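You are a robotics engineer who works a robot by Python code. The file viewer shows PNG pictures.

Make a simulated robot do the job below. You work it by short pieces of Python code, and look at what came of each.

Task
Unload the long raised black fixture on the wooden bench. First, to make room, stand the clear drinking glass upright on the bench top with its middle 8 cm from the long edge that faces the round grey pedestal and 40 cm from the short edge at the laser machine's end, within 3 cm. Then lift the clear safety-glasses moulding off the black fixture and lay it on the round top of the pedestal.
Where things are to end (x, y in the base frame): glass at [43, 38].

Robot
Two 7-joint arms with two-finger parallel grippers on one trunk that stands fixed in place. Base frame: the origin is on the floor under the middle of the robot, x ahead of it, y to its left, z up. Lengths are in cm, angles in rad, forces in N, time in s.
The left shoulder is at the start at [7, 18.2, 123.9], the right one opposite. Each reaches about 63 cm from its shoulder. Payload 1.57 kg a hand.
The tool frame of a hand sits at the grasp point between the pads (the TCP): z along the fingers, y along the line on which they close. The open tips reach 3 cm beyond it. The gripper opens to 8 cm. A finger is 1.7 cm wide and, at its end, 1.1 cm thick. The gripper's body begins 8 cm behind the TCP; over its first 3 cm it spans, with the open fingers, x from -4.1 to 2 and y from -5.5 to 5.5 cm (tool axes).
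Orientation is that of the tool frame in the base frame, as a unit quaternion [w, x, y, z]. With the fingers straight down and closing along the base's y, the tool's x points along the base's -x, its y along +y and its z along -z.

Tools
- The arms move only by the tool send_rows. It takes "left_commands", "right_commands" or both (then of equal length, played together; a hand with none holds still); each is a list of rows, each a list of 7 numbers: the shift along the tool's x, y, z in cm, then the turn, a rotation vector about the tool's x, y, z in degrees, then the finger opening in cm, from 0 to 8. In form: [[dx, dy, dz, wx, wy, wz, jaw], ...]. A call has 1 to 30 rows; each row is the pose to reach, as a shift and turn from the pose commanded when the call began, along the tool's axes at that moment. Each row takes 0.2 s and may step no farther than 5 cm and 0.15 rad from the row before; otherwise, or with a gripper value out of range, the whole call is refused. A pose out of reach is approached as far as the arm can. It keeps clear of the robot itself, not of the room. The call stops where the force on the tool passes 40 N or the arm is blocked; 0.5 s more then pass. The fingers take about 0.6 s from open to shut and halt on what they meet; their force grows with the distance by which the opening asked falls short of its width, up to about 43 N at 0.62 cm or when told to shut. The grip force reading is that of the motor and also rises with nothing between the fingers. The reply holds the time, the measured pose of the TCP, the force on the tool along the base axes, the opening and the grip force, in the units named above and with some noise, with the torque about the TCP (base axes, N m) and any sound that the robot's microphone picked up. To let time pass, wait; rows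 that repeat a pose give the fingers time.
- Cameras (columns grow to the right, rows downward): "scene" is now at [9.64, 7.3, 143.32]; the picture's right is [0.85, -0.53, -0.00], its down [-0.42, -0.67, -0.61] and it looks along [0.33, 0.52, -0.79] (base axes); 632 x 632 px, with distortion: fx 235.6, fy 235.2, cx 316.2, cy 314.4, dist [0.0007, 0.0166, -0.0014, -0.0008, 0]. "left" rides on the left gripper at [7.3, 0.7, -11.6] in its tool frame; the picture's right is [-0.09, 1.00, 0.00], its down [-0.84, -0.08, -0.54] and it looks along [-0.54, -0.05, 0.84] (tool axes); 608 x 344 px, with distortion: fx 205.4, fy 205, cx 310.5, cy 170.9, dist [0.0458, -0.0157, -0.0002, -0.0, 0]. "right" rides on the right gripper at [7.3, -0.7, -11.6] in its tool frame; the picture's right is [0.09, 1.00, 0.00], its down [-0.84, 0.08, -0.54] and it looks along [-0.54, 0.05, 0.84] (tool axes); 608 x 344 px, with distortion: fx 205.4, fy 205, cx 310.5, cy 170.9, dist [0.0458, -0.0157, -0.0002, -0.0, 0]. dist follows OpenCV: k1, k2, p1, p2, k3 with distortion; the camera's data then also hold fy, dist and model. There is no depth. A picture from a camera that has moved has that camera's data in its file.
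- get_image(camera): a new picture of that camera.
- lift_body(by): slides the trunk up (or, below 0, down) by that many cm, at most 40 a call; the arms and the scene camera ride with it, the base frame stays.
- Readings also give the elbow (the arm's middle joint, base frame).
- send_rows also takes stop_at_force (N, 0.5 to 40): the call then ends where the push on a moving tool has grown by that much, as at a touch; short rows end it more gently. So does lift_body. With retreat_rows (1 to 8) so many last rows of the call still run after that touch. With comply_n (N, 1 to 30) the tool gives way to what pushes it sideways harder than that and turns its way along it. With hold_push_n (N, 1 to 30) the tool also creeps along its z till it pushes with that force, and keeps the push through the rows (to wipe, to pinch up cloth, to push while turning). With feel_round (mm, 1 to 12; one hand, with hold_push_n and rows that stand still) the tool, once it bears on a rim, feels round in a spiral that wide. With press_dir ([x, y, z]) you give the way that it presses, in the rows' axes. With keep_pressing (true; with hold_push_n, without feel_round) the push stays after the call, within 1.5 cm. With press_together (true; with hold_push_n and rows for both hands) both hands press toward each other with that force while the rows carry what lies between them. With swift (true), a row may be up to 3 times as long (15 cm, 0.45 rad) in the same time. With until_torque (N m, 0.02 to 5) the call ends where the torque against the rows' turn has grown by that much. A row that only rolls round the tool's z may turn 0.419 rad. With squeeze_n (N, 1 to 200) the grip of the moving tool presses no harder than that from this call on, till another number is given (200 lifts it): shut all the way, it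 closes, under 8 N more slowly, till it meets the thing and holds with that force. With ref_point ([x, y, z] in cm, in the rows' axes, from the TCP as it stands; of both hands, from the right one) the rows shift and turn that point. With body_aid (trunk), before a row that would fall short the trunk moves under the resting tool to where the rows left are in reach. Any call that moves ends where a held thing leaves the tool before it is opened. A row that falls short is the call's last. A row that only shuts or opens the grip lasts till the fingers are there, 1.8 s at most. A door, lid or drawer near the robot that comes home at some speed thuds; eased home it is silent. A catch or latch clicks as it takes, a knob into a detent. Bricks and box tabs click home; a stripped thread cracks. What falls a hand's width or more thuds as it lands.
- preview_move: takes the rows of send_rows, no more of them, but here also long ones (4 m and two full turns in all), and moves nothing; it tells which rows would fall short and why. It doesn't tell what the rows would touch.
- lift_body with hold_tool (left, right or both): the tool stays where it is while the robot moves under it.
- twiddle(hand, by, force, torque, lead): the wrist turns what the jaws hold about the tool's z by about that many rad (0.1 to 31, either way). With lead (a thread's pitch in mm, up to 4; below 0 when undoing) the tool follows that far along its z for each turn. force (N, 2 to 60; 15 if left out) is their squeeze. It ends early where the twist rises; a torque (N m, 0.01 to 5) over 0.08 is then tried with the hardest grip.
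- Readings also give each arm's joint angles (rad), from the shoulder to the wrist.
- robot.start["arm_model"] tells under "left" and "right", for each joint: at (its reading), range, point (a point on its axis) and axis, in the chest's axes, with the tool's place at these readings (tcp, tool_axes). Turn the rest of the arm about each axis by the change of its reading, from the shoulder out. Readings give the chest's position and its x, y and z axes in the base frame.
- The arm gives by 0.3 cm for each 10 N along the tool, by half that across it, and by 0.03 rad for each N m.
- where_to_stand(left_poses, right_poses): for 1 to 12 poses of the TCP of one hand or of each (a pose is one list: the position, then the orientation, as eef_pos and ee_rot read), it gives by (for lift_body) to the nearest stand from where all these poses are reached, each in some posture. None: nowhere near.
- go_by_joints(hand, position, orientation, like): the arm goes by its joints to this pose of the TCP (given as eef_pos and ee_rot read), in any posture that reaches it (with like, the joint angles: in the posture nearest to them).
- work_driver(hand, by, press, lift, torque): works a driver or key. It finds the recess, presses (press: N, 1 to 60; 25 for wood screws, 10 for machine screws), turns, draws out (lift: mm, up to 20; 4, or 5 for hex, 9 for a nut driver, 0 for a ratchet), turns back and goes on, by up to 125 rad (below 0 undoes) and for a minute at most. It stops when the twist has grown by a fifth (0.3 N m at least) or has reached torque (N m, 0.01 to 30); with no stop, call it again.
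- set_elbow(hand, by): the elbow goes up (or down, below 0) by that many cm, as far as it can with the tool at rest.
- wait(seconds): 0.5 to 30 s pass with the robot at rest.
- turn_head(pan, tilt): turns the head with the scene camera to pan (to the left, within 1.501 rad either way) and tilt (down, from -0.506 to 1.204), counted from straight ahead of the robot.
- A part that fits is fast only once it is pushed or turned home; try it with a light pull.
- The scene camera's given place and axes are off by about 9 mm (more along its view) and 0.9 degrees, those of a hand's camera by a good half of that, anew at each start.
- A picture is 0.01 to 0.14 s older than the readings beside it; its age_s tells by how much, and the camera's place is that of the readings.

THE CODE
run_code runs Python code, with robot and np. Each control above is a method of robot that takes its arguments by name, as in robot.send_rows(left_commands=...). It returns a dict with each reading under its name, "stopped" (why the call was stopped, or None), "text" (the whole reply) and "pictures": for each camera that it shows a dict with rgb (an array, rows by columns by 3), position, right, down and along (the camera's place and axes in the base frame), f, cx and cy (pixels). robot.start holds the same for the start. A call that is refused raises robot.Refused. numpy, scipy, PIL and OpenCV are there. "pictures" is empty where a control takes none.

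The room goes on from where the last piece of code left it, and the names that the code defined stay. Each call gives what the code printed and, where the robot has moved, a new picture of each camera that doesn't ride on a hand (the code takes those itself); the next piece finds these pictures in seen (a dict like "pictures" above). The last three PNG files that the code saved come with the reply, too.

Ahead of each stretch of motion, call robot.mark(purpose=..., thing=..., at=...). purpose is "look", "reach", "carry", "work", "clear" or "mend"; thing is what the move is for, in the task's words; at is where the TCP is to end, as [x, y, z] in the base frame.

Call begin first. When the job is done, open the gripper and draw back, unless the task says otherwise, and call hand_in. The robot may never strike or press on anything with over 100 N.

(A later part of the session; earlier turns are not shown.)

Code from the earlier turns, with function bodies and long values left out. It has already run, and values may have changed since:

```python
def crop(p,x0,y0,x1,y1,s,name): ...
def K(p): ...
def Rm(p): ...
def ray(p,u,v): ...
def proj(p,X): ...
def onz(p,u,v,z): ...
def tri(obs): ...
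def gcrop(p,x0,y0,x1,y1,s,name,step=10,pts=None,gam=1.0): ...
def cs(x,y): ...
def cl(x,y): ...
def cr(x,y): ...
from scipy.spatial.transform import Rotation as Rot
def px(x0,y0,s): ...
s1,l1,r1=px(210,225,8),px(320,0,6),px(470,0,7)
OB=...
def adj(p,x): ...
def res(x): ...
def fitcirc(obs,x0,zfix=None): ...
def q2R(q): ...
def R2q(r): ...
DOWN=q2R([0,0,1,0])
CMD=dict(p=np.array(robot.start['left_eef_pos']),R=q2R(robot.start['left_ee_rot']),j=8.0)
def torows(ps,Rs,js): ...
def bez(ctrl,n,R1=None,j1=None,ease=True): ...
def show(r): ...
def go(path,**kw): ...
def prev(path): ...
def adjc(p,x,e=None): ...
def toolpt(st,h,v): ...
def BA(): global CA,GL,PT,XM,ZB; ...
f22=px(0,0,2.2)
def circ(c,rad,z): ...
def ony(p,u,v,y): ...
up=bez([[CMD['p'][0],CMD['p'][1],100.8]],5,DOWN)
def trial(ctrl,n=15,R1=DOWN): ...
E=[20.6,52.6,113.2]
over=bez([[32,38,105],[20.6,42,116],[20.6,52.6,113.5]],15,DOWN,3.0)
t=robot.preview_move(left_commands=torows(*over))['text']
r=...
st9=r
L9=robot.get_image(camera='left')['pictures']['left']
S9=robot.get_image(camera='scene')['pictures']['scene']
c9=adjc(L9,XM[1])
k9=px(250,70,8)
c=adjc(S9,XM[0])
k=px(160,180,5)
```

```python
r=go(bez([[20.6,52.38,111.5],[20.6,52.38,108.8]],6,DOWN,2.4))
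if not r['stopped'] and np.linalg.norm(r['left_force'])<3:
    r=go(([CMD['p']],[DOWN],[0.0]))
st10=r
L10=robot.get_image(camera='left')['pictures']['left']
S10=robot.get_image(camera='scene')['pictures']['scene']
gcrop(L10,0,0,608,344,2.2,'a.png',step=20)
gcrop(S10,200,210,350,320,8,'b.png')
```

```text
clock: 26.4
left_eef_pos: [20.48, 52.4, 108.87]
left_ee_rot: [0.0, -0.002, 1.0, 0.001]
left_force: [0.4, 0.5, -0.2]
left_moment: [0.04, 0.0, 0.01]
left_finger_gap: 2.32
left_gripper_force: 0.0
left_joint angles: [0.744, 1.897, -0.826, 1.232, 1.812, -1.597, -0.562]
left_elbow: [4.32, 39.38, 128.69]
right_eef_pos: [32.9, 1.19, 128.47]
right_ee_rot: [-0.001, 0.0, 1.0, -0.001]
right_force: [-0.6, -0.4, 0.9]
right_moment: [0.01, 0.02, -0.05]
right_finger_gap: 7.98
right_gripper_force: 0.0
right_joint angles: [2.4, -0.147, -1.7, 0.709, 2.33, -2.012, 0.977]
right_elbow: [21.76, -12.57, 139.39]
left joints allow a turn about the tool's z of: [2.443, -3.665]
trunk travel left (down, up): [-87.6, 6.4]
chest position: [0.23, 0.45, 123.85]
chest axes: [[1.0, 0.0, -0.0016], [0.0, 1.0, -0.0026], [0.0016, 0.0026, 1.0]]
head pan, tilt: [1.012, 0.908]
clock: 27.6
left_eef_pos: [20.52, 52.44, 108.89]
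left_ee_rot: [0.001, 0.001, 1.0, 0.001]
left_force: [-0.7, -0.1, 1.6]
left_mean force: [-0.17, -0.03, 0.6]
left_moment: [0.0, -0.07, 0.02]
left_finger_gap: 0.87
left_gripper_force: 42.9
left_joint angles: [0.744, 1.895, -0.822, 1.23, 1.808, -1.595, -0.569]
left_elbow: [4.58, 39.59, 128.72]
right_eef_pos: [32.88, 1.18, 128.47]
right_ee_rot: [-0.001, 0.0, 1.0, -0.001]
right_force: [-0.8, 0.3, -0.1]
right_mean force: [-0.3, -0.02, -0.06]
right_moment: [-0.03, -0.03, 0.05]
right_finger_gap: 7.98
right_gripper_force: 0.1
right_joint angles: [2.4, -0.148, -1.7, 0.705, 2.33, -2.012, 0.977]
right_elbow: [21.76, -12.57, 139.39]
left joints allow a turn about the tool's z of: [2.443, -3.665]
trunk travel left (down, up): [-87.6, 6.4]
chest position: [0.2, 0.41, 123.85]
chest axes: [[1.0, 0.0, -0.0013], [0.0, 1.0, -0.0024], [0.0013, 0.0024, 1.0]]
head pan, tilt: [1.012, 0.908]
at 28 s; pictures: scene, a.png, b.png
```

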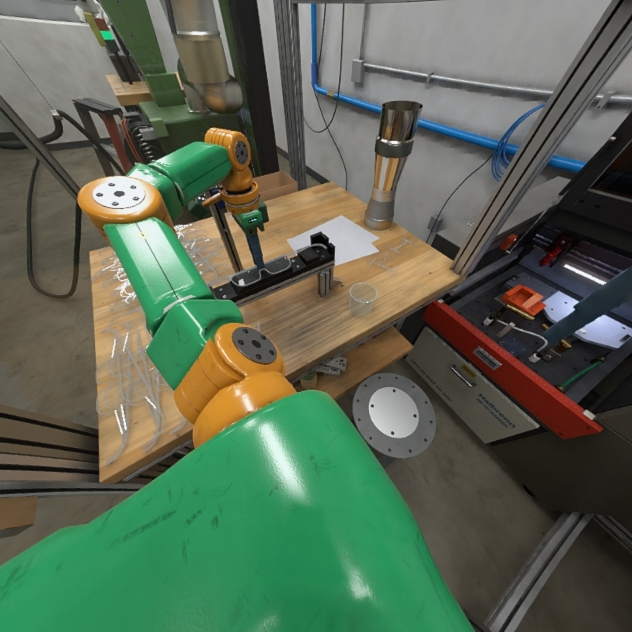

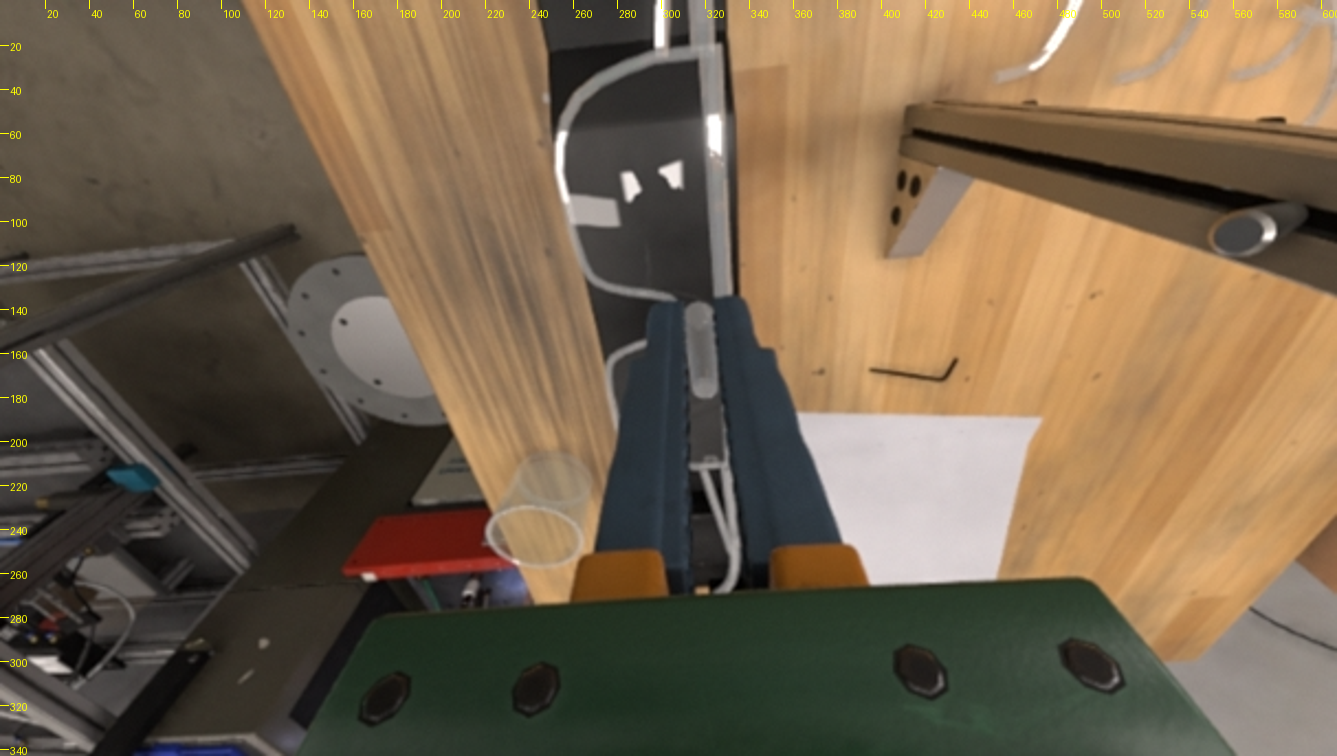

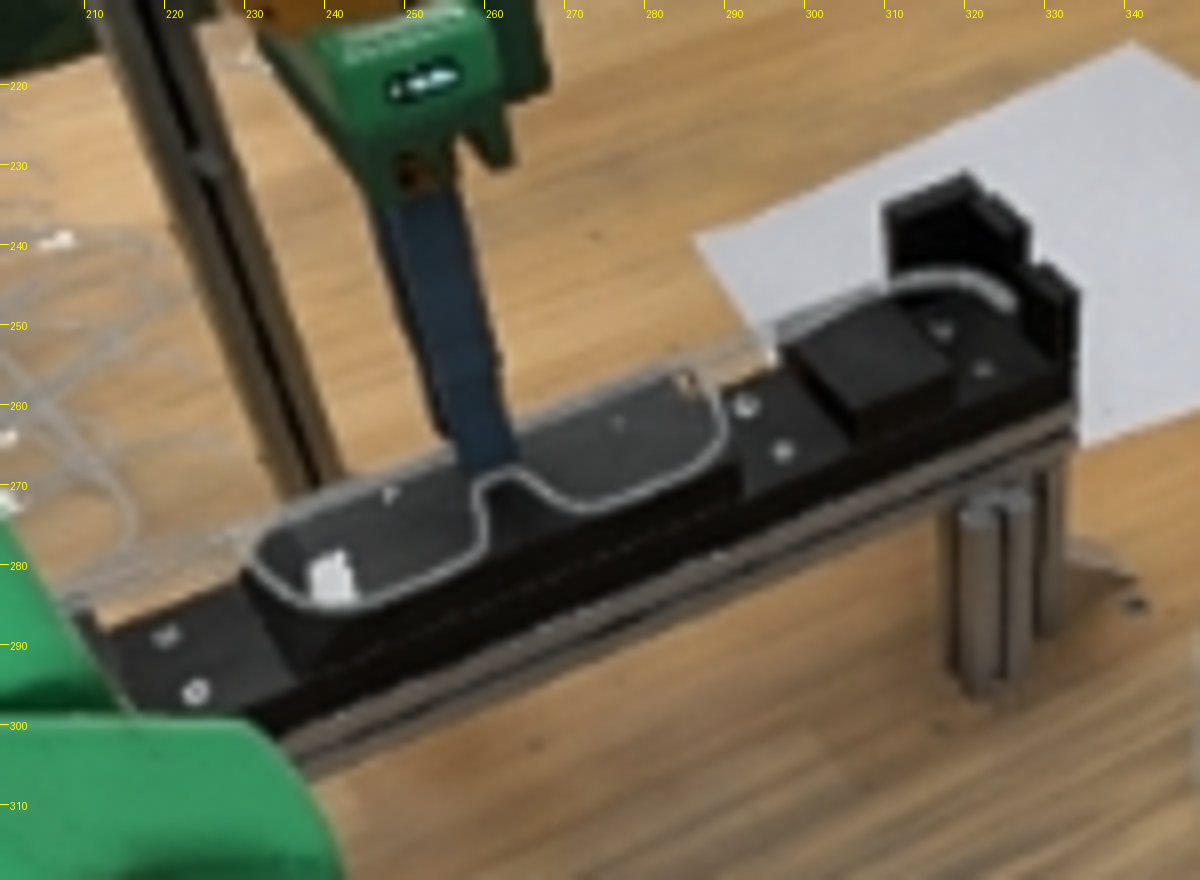

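```python
save=dict(CMD)
lift=bez([[20.6,52.38,113.0]],6)
def seq(*fs):
    save=dict(CMD); out=([],[],[])
    for f in fs:
        o=f(); CMD.update(p=np.array(o[0][-1]),R=o[1][-1],j=o[2][-1])
        for a,b in zip(out,o): a+=list(b)
    CMD.update(save); return out
pp=seq(lambda:bez([[20.6,52.38,113.0]],2),lambda:bez([[22,44,114],[36,28,111],[39.3,14,106],[39.3,13.5,94]],16,ease=False),lambda:bez([[39.3,13.5,72]],11,ease=False))
print(np.round(pp[0],1)); prev(pp)
for z in (72,76,80,85,90):
    print(z,robot.where_to_stand(left_poses=[[39.3,13.5,z]+R2q(DOWN)])['text'])
```

```text
[[ 20.6  52.4 110.9]
 [ 20.6  52.4 113. ]
 [ 21.5  49.3 113.2]
 [ 22.9  46.4 113.1]
 [ 24.4  43.6 112.8]
 [ 25.9  40.8 112.5]
 [ 27.5  38.1 112. ]
 [ 29.1  35.3 111.4]
 [ 30.6  32.6 110.7]
 [ 32.1  29.9 109.8]
 [ 33.6  27.2 108.9]
 [ 34.9  24.6 107.7]
 [ 36.2  22.  106.3]
 [ 37.3  19.5 104.6]
 [ 38.2  17.2 102.5]
 [ 38.8  15.3 100.1]
 [ 39.2  14.   97.2]
 [ 39.3  13.5  94. ]
 [ 39.3  13.5  92. ]
 [ 39.3  13.5  90. ]
 [ 39.3  13.5  88. ]
 [ 39.3  13.5  86. ]
 [ 39.3  13.5  84. ]
 [ 39.3  13.5  82. ]
 [ 39.3  13.5  80. ]
 [ 39.3  13.5  78. ]
 [ 39.3  13.5  76. ]
 [ 39.3  13.5  74. ]
 [ 39.3  13.5  72. ]]
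left hand would fall short: row 28, 29 (row 28: the arm is stretched; short by 1.9 cm and 0.0 rad; the last pose is in reach with the trunk moved by -10.0 cm; with body_aid the robot looks for a place from which the rows are in reach)
72 by: -30.0
76 by: -20.0
80 by: -20.0
85 by: -10.0
90 by: -10.0
at 28 s; pictures: scene
```

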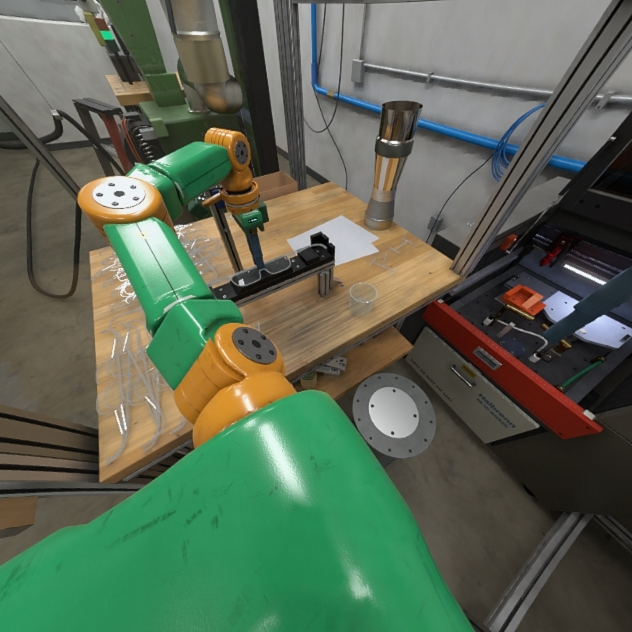

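```python
robot.mark(purpose='carry',thing='clear safety-glasses moulding',at=[39.3,13.5,72.4])
r=go(bez([[20.6,52.38,111.0],[20.6,52.0,113.0]],6))
st11=r
L11=robot.get_image(camera='left')['pictures']['left']
S11=robot.get_image(camera='scene')['pictures']['scene']
gcrop(L11,0,0,608,344,2.2,'a.png',step=20)
gcrop(S11,200,200,350,320,8,'b.png')
```

```text
clock: 29.3
left_eef_pos: [20.65, 51.92, 113.12]
left_ee_rot: [0.001, 0.001, 1.0, 0.002]
left_force: [-0.5, 0.1, 0.5]
left_moment: [0.0, 0.01, -0.03]
left_finger_gap: 0.87
left_gripper_force: 43.1
left_joint angles: [0.674, 1.897, -0.572, 1.189, 1.759, -1.775, -0.557]
left_elbow: [4.72, 39.28, 129.81]
right_eef_pos: [32.9, 1.2, 128.47]
right_ee_rot: [-0.001, 0.0, 1.0, -0.001]
right_force: [-0.7, -0.7, 0.0]
right_moment: [-0.04, 0.0, 0.01]
right_finger_gap: 7.98
right_gripper_force: 0.1
right_joint angles: [2.4, -0.147, -1.7, 0.707, 2.33, -2.012, 0.977]
right_elbow: [21.76, -12.57, 139.39]
left joints allow a turn about the tool's z of: [2.443, -3.665]
trunk travel left (down, up): [-87.6, 6.4]
chest position: [0.23, 0.45, 123.85]
chest axes: [[1.0, 0.0, -0.0016], [0.0, 1.0, -0.0027], [0.0016, 0.0027, 1.0]]
head pan, tilt: [1.012, 0.908]
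at 29 s; pictures: scene, a.png, b.png
```

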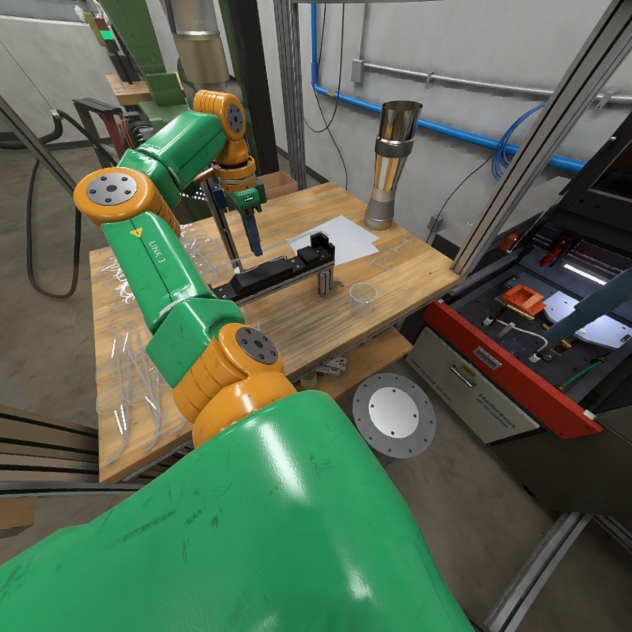

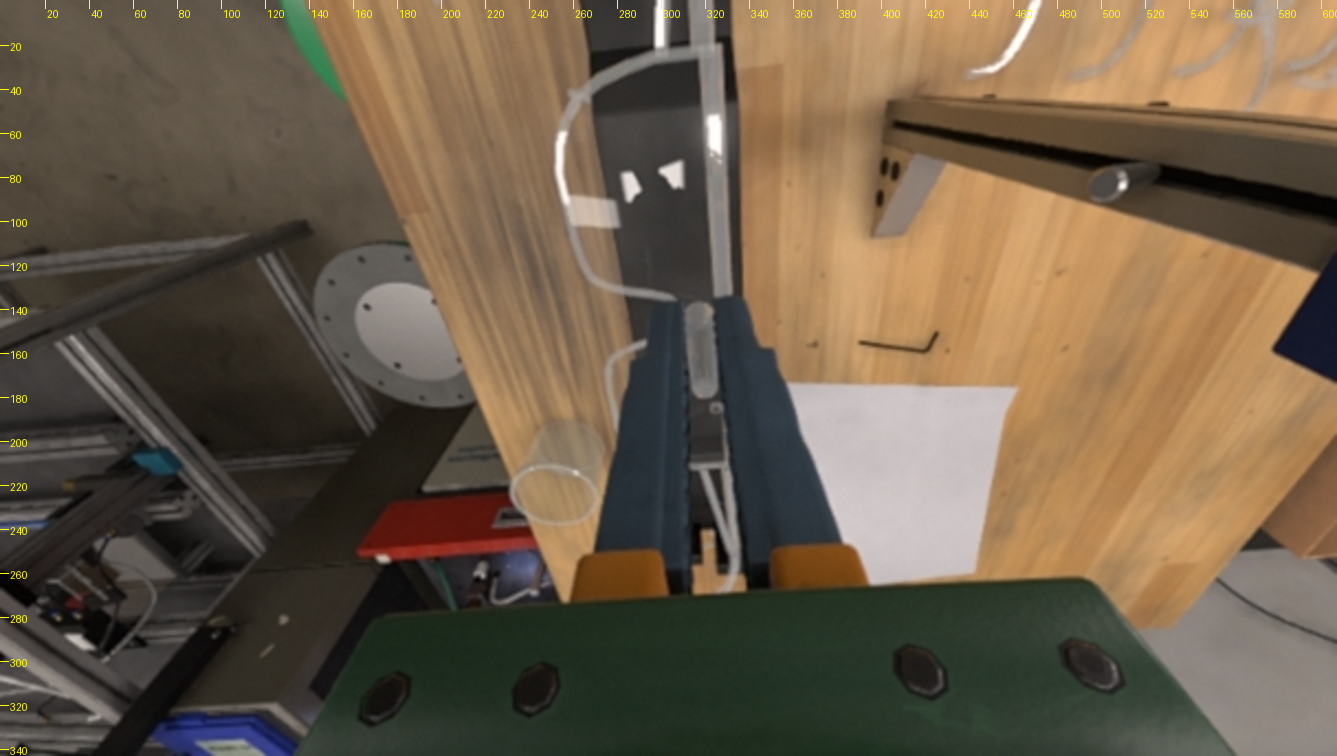

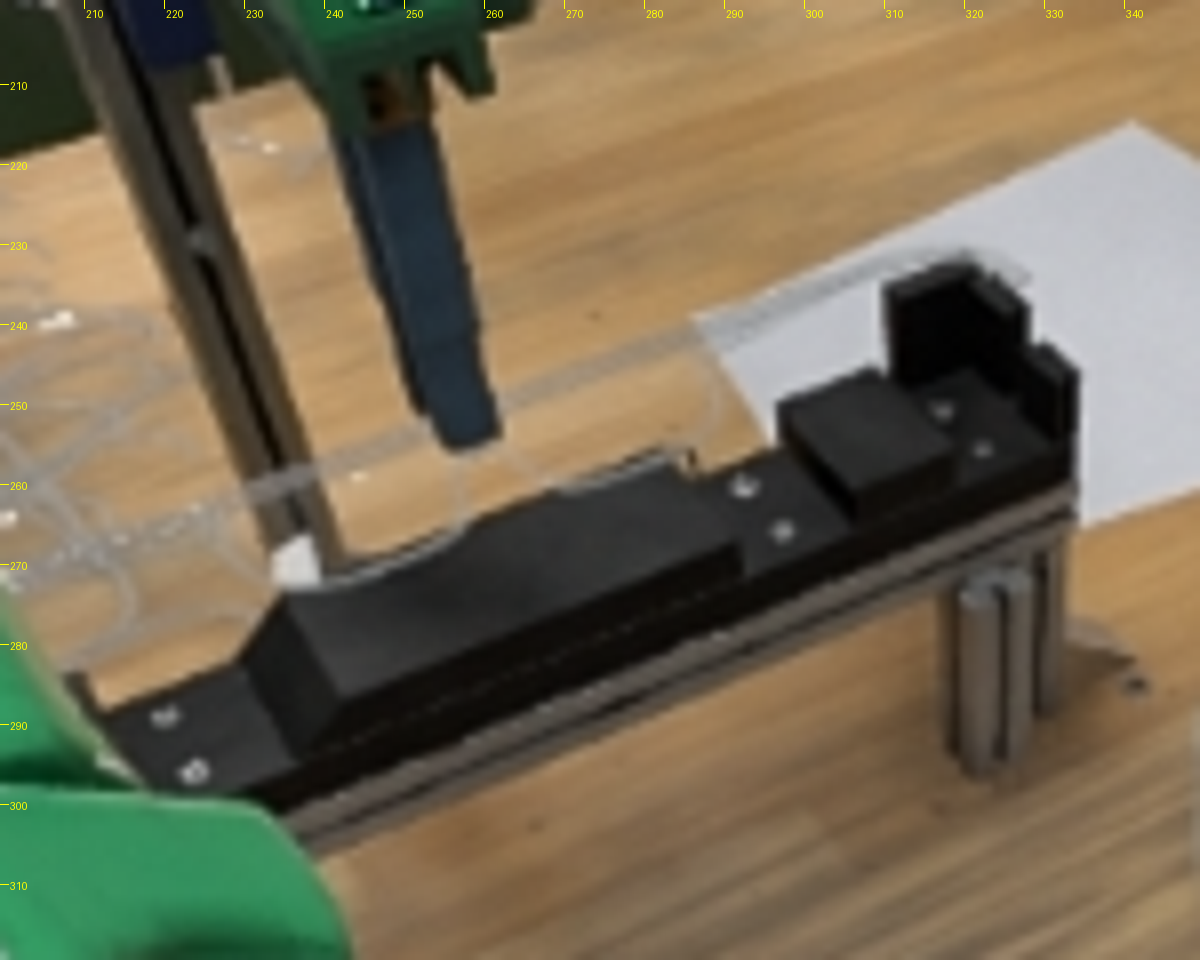

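```python
c=adjc(S11,XM[0]); k=px(200,200,8)
b=onz(c,*k(1076,450),103.25); print('stop foot',b, 'top',ony(c,*k(1078,372),b[1]))
print('back stop',tri([(c,*k(886,288)),(CA['L'],*l1(822,975))]))
print('temple tip',tri([(adjc(S10,XM[0]),*px(200,210,8)(1013,303)),(CA['R'],*r1(695,1027)),(c9,*f22(682,532))]))
print('lens low edge',tri([(c9,*f22(662,57)),(adjc(L10,XM[1]),*f22(661,53))]),tri([(c9,*k9(540,905)),(CA['L'],*l1(750,657))]))
path=bez([[21,43,115],[37,30,112],[39.3,13.5,107],[39.3,13.5,87]],22)
print(np.round(path[0],1)); prev(path)
```

```text
stop foot [ 39.70495134  48.0329458  103.25      ] top [ 39.6  48.  106.4]
back stop (array([ 36.76,  55.3 , 106.42]), [0.02, 0.02])
temple tip (array([ 38.43,  50.05, 105.02]), [0.14, 0.14, 0.01])
lens low edge (array([ 13.23,  52.14, 110.69]), [0.01, 0.01]) (array([ 28.02,  51.99, 105.03]), [0.04, 0.04])
[[ 20.6  51.7 113.1]
 [ 20.8  50.7 113.2]
 [ 21.2  49.2 113.4]
 [ 22.   47.3 113.5]
 [ 23.1  45.  113.5]
 [ 24.6  42.5 113.4]
 [ 26.3  39.8 113. ]
 [ 28.2  36.9 112.4]
 [ 30.1  33.8 111.6]
 [ 32.   30.7 110.5]
 [ 33.8  27.5 109.1]
 [ 35.3  24.4 107.3]
 [ 36.7  21.6 105.2]
 [ 37.7  19.  102.7]
 [ 38.4  17.  100. ]
 [ 38.9  15.5  97.2]
 [ 39.1  14.5  94.4]
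 [ 39.2  13.9  92. ]
 [ 39.3  13.6  89.9]
 [ 39.3  13.5  88.3]
 [ 39.3  13.5  87.3]
 [ 39.3  13.5  87. ]]
left hand would fall short: row 16, 17, 18, 19, 20, 21, 22 (row 16: joint 1, 2 at its end (1 is at the shoulder); short by 2.7 cm and 0.0 rad; another posture of the arm reaches the last pose; with body_aid the robot looks for a place from which the rows are in reach)
at 29 s; pictures: scene
```

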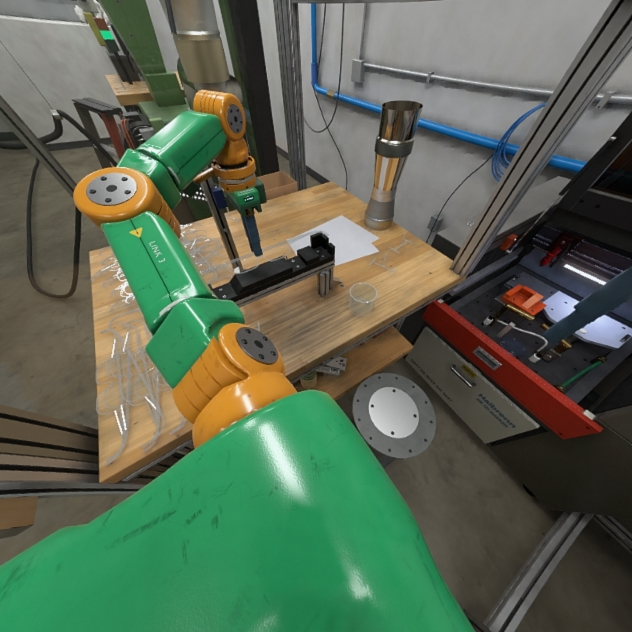

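```python
cands=[[[20.6,42,114],[32,33,106],[39.3,13.5,104],[39.3,13.5,87]],
       [[20.6,41,114],[34,36,105],[39.3,13.5,103],[39.3,13.5,87]],
       [[21,42,114],[35,30,109],[39.3,14,104],[39.3,13.5,87]],
       [[20.6,41,114],[28,33,106],[37,13.5,103],[39.3,13.5,87]],
       [[21,42,114],[38,36,108],[39.3,14,102],[39.3,13.5,87]]]
for c_ in cands:
    o=bez(c_,22); a=np.array(o[0])
    print([ (y,np.interp(-y,-a[:,1],a[:,0]).round(1),np.interp(-y,-a[:,1],a[:,2]).round(1)) for y in (46,32,25)])
    prev(o)
```

```text
[(46, np.float64(22.0), np.float64(112.5)), (32, np.float64(29.7), np.float64(107.5)), (25, np.float64(33.7), np.float64(103.9))]
every row is in reach
[(46, np.float64(22.1), np.float64(112.5)), (32, np.float64(31.0), np.float64(106.5)), (25, np.float64(34.9), np.float64(102.7))]
every row is in reach
[(46, np.float64(22.3), np.float64(112.9)), (32, np.float64(30.4), np.float64(109.1)), (25, np.float64(34.4), np.float64(105.4))]
every row is in reach
[(46, np.float64(21.4), np.float64(112.6)), (32, np.float64(27.6), np.float64(107.4)), (25, np.float64(31.5), np.float64(103.6))]
every row is in reach
[(46, np.float64(22.9), np.float64(112.7)), (32, np.float64(32.8), np.float64(107.2)), (25, np.float64(36.3), np.float64(103.1))]
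every row is in reach
at 29 s; pictures: scene
```

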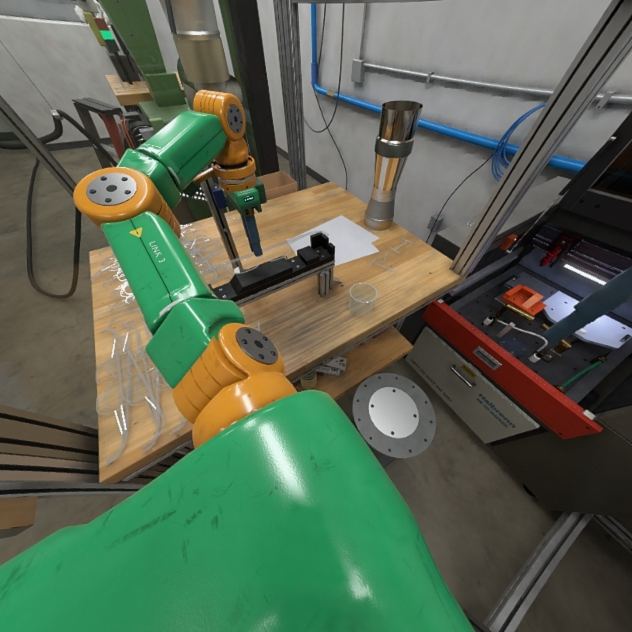

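```python
r=go(bez(cands[4],22))
st12=r
L12=robot.get_image(camera='left')['pictures']['left']
R12=robot.get_image(camera='right')['pictures']['right']
gcrop(L12,0,0,608,344,2.2,'a.png',step=20)
gcrop(R12,0,0,608,344,2.2,'b.png',step=20)
```

```text
clock: 35.2
left_eef_pos: [39.19, 13.56, 86.98]
left_ee_rot: [0.001, 0.001, 1.0, 0.002]
left_force: [0.3, -0.3, -0.6]
left_moment: [0.0, -0.03, 0.01]
left_finger_gap: 0.87
left_gripper_force: 43.4
left_joint angles: [0.904, 0.466, -1.213, 1.323, 0.991, -1.45, 0.784]
left_elbow: [23.42, 26.01, 111.87]
right_eef_pos: [32.89, 1.18, 128.47]
right_ee_rot: [-0.001, 0.0, 1.0, -0.001]
right_force: [-0.3, -0.8, 0.7]
right_moment: [-0.02, -0.01, -0.02]
right_finger_gap: 7.98
right_gripper_force: 0.1
right_joint angles: [2.405, -0.159, -1.698, 0.691, 2.332, -2.019, 0.977]
right_elbow: [21.87, -12.5, 139.49]
left joints allow a turn about the tool's z of: [3.84, -2.967]
trunk travel left (down, up): [-87.6, 6.4]
chest position: [0.36, 0.11, 123.74]
chest axes: [[1.0, 0.0, -0.0028], [0.0, 1.0, -0.001], [0.0028, 0.001, 1.0]]
head pan, tilt: [1.012, 0.908]
at 35 s; pictures: scene, a.png, b.png
```

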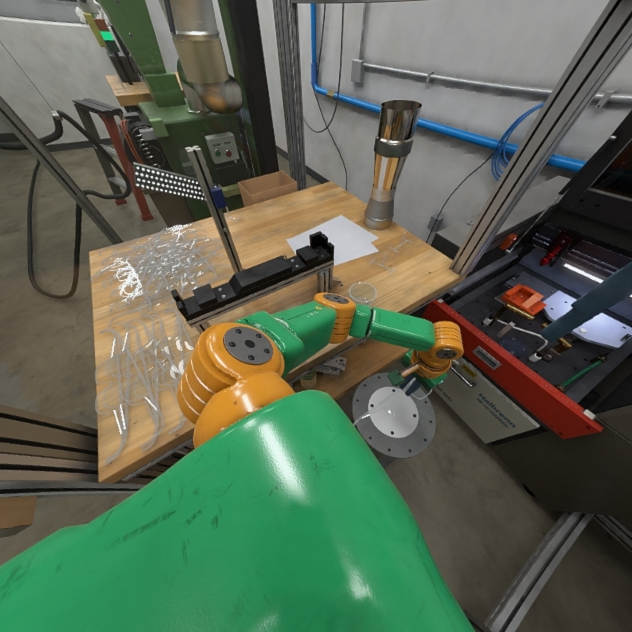

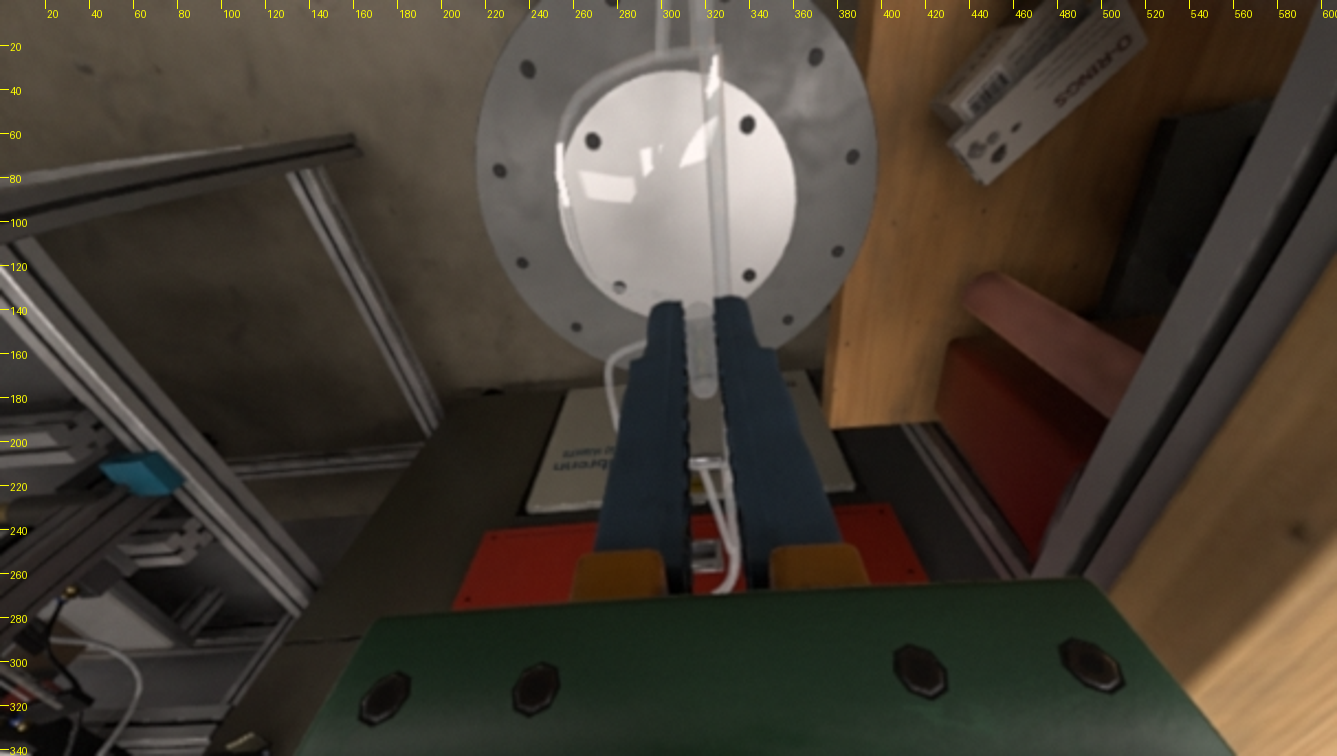

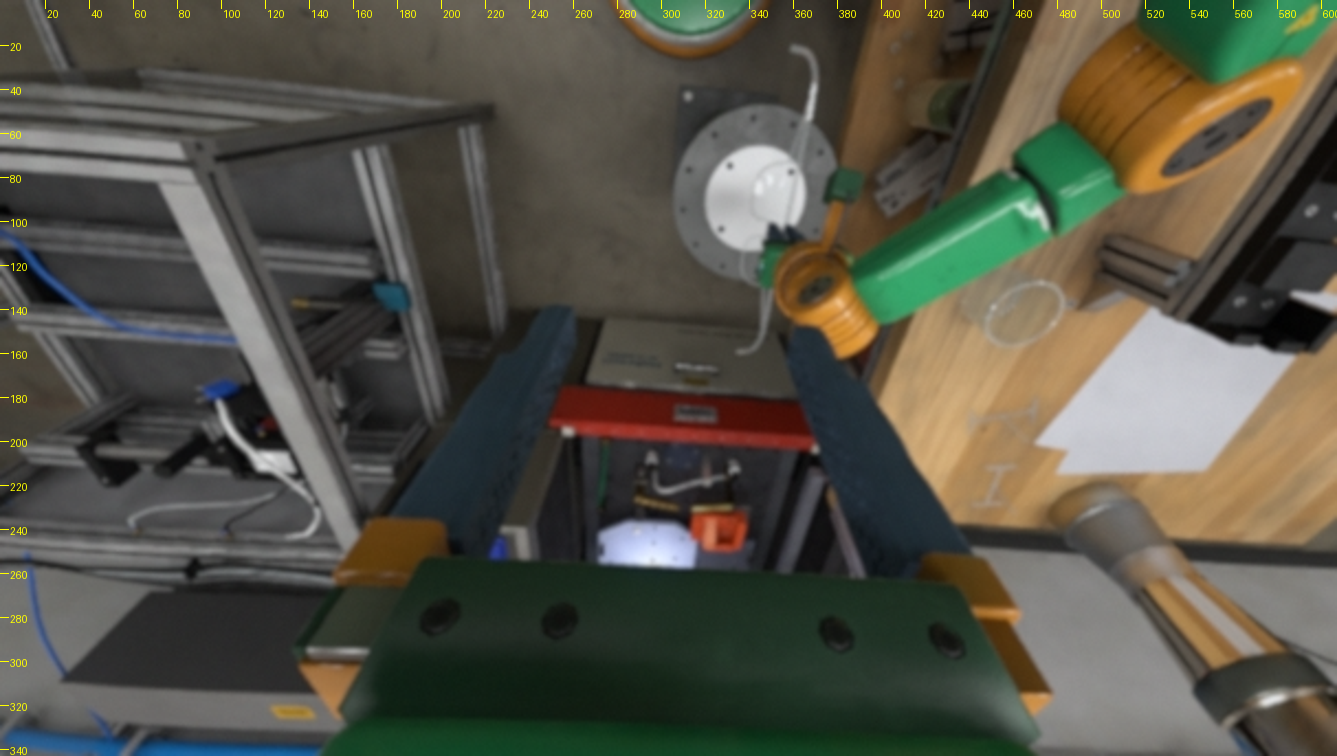

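```python
c12=adjc(L12,XM[1])
for n,q in dict(p_mm=(593,141),p_mp=(748,124.5),p_pp=(749,275),p_pm=(619,287)).items():
    print(n,PT[n].round(2),tri([(c12,*f22(*q))]+[(CA[v],*OB[n][v]) for v in ('L2','L3','L4')]))
r=robot.lift_body(by=-10); print(r['text'])
CMD['p']=CMD['p']+[0,0,-10]
st13=r
L13=robot.get_image(camera='left')['pictures']['left']
gcrop(L13,0,0,608,344,2.2,'a.png',step=20)
```

```text
p_mm [34.77  8.33 67.93] (array([34.8 ,  8.23, 67.83]), [0.07, 0.03, 0.04, 0.02])
p_mp [34.8  17.37 67.92] (array([34.82, 17.31, 67.82]), [0.05, 0.02, 0.03, 0.02])
p_pp [43.82 17.34 67.92] (array([43.91, 17.24, 67.74]), [0.05, 0.05, 0.02, 0.01])
p_pm [43.76  8.31 67.93] (array([43.91,  8.12, 67.67]), [0.07, 0.06, 0.04, 0.04])
clock: 37.0
left_eef_pos: [39.35, 13.58, 77.17]
left_ee_rot: [0.001, 0.001, 1.0, 0.002]
left_force: [-0.1, 0.0, -0.7]
left_moment: [0.01, -0.01, 0.0]
left_finger_gap: 0.87
left_gripper_force: 42.7
left_joint angles: [0.892, 0.461, -1.185, 1.323, 0.974, -1.466, 0.773]
left_elbow: [23.0, 25.87, 101.8]
right_eef_pos: [32.82, 1.28, 118.44]
right_ee_rot: [-0.001, 0.0, 1.0, -0.001]
right_force: [-0.2, 1.3, 0.0]
right_moment: [0.04, 0.02, -0.02]
right_finger_gap: 7.98
right_gripper_force: 0.0
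right_joint angles: [2.407, -0.161, -1.705, 0.689, 2.337, -2.019, 0.976]
right_elbow: [21.15, -12.5, 129.46]
trunk travel left (down, up): [-77.6, 16.4]
chest position: [0.22, 0.1, 113.89]
chest axes: [[1.0, 0.0, -0.0025], [0.0, 1.0, -0.0011], [0.0025, 0.0011, 1.0]]
head pan, tilt: [1.012, 0.908]
at 37 s; pictures: scene, a.png
```

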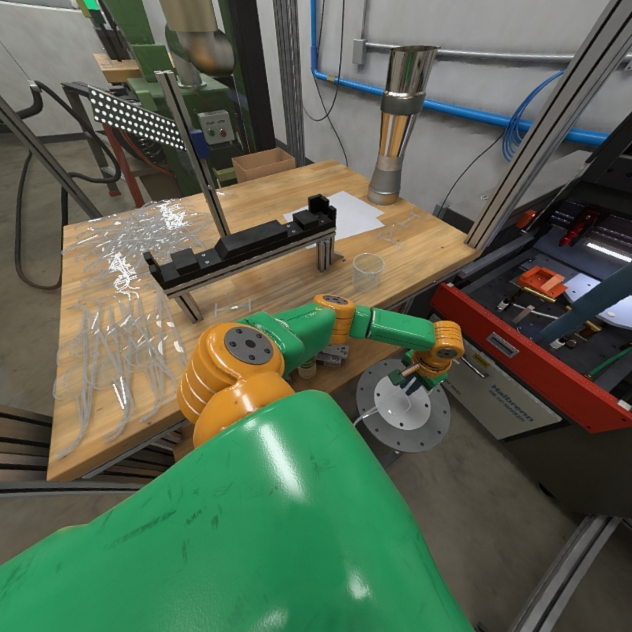

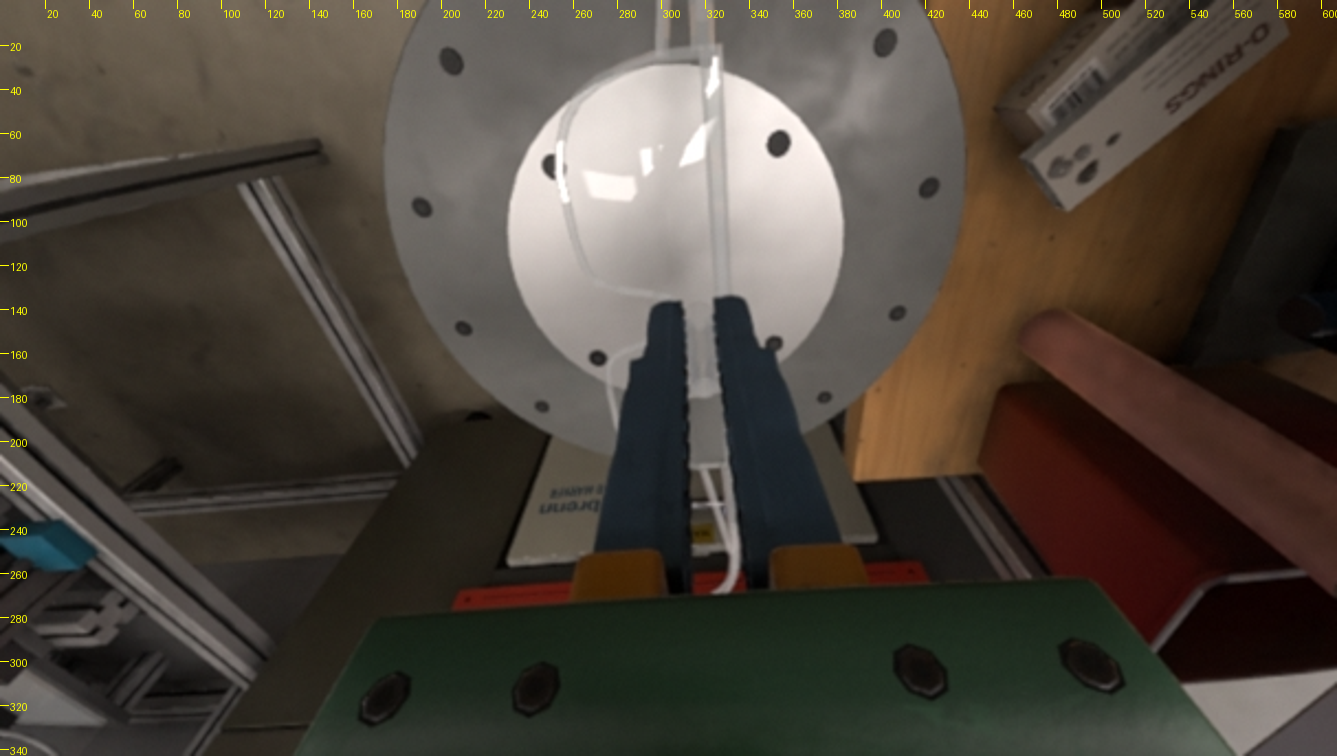

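```python
ps=[np.array([39.3,13.45,z]) for z in (76.2,75.2,74.2,73.3,72.8,72.45,72.15,71.9,71.7,71.5,71.3,71.1)]
pp=(ps,[DOWN]*len(ps),[0.0]*len(ps)); prev(pp)
r=go(pp,stop_at_force=3)
st14=r
L14=robot.get_image(camera='left')['pictures']['left']
S14=robot.get_image(camera='scene')['pictures']['scene']
gcrop(L14,0,0,608,344,2.2,'a.png',step=20)
gcrop(S14,330,330,480,470,7,'b.png')
```

```text
every row is in reach
clock: 40.2
left_eef_pos: [39.48, 13.66, 71.91]
left_ee_rot: [0.001, 0.001, 1.0, 0.002]
left_force: [0.3, -1.1, 0.0]
left_moment: [0.0, -0.01, 0.0]
left_finger_gap: 0.87
left_gripper_force: 42.9
left_joint angles: [0.822, 0.356, -1.21, 1.061, 0.922, -1.288, 0.668]
left_elbow: [23.0, 23.8, 100.06]
right_eef_pos: [33.09, 1.24, 118.28]
right_ee_rot: [-0.001, 0.001, 1.0, -0.001]
right_force: [-0.1, 0.8, -0.5]
right_moment: [-0.04, 0.0, 0.03]
right_finger_gap: 7.98
right_gripper_force: 0.0
right_joint angles: [2.407, -0.161, -1.705, 0.691, 2.337, -2.018, 0.976]
right_elbow: [21.15, -12.5, 129.46]
left joints allow a turn about the tool's z of: [3.665, -2.967]
trunk travel left (down, up): [-77.6, 16.4]
chest position: [0.27, 0.09, 113.89]
chest axes: [[1.0, 0.0, -0.003], [0.0, 1.0, -0.001], [0.003, 0.001, 1.0]]
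head pan, tilt: [1.012, 0.908]
stopped in row 10 (left hand): the force on the tool changed by as much as was asked; the commanded pose now lies on the row's line, as far along as the tool got
at 40 s; pictures: scene, a.png, b.png
```

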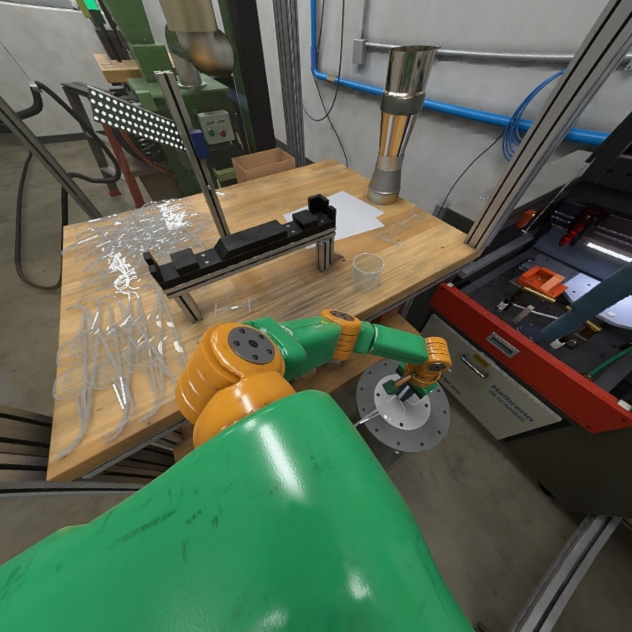

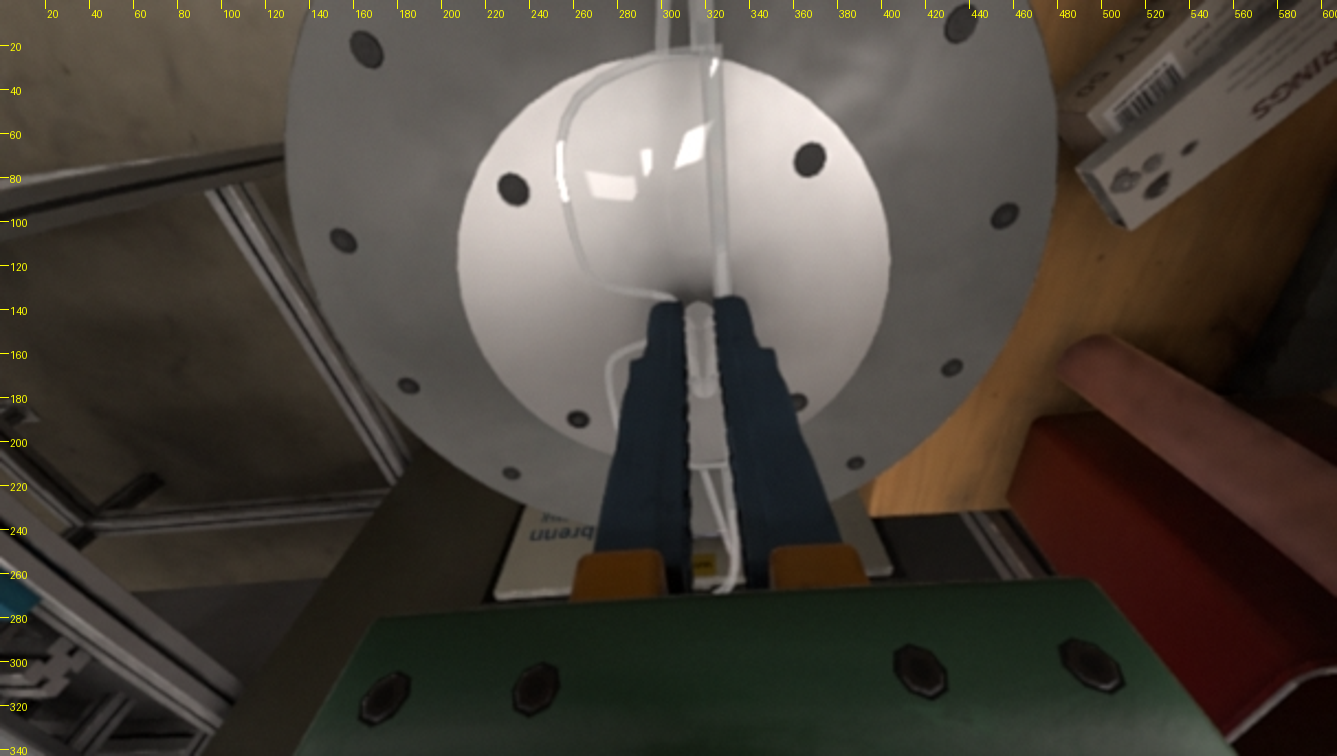

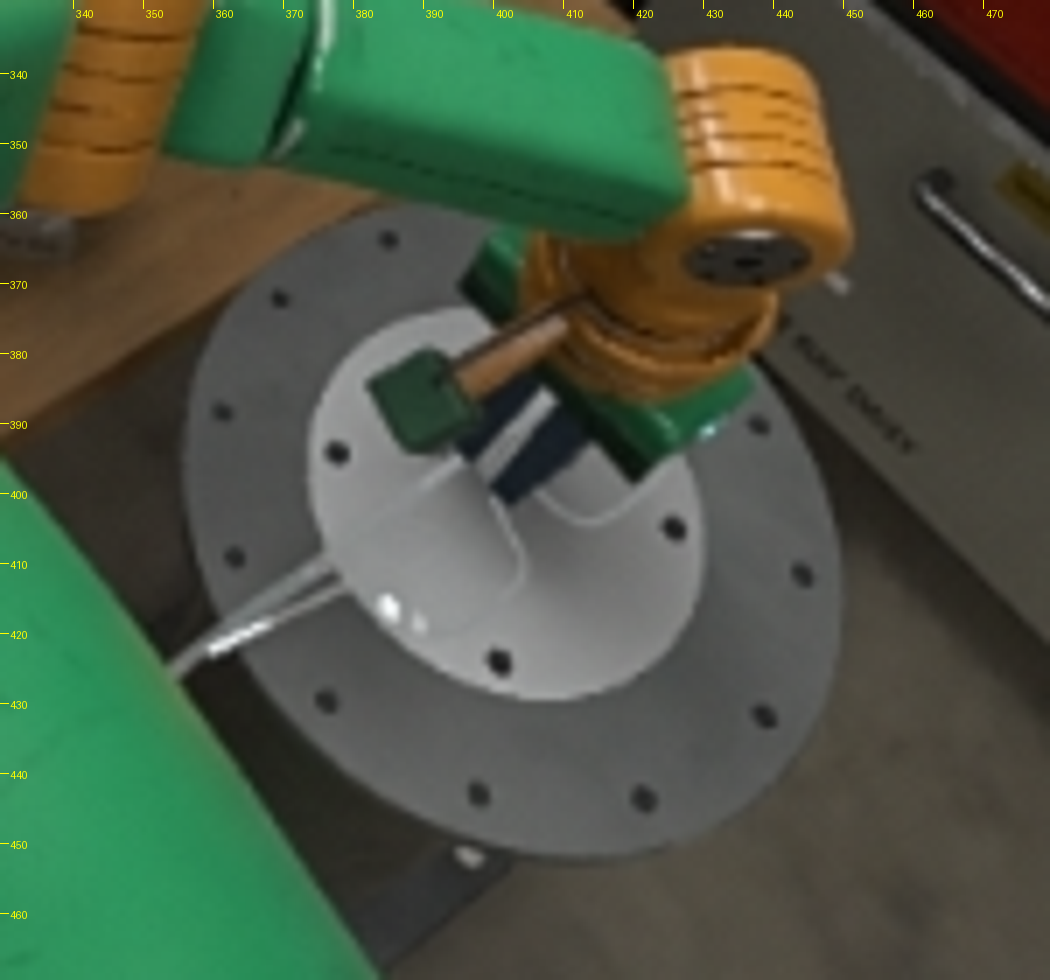

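```python
p0=CMD['p'].copy(); R0=CMD['R']
robot.mark(purpose='clear',thing='clear safety-glasses moulding',at=[float(p0[0]),float(p0[1]),88.0])
pp=seq(lambda:([p0,p0+[0,0,0.05]],[R0,R0],[3.0,4.0]),lambda:bez([[p0[0],p0[1],88]],9,R0,8.0))
prev(pp)
r=go(pp)
L15=robot.get_image(camera='left')['pictures']['left']
S15=robot.get_image(camera='scene')['pictures']['scene']
R15=robot.get_image(camera='right')['pictures']['right']
gcrop(L15,0,0,608,344,2.2,'a.png',step=20)
c=adjc(S15,XM[0])
gcrop(S15,130,180,480,470,3.5,'b.png',step=20,pts=proj(c,circ([43,38],3.6,96.38))[::3])
gcrop(R15,270,20,560,200,4.5,'c.png',step=20,pts=proj(adjc(R15,XM[2]),circ([43,38],3.6,96.38))[::3])
```

```text
every row is in reach
clock: 43.1
left_eef_pos: [39.16, 13.6, 87.85]
left_ee_rot: [0.0, 0.002, 1.0, 0.002]
left_force: [0.1, -0.1, -0.6]
left_moment: [-0.04, 0.04, -0.01]
left_finger_gap: 7.88
left_gripper_force: 0.1
left_joint angles: [1.058, 0.529, -1.037, 1.599, 1.121, -1.817, 0.892]
left_elbow: [24.66, 27.56, 105.11]
right_eef_pos: [33.06, 1.25, 118.3]
right_ee_rot: [-0.001, 0.0, 1.0, -0.001]
right_force: [0.1, 0.7, -0.5]
right_moment: [0.03, 0.01, -0.01]
right_finger_gap: 7.98
right_gripper_force: 0.0
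right_joint angles: [2.407, -0.161, -1.705, 0.691, 2.337, -2.018, 0.976]
right_elbow: [21.15, -12.5, 129.46]
left joints allow a turn about the tool's z of: [4.014, -2.269]
trunk travel left (down, up): [-77.6, 16.4]
chest position: [0.24, 0.1, 113.89]
chest axes: [[1.0, 0.0, -0.0027], [0.0, 1.0, -0.0011], [0.0027, 0.0011, 1.0]]
head pan, tilt: [1.012, 0.908]
at 43 s; pictures: scene, a.png, b.png, c.png
```

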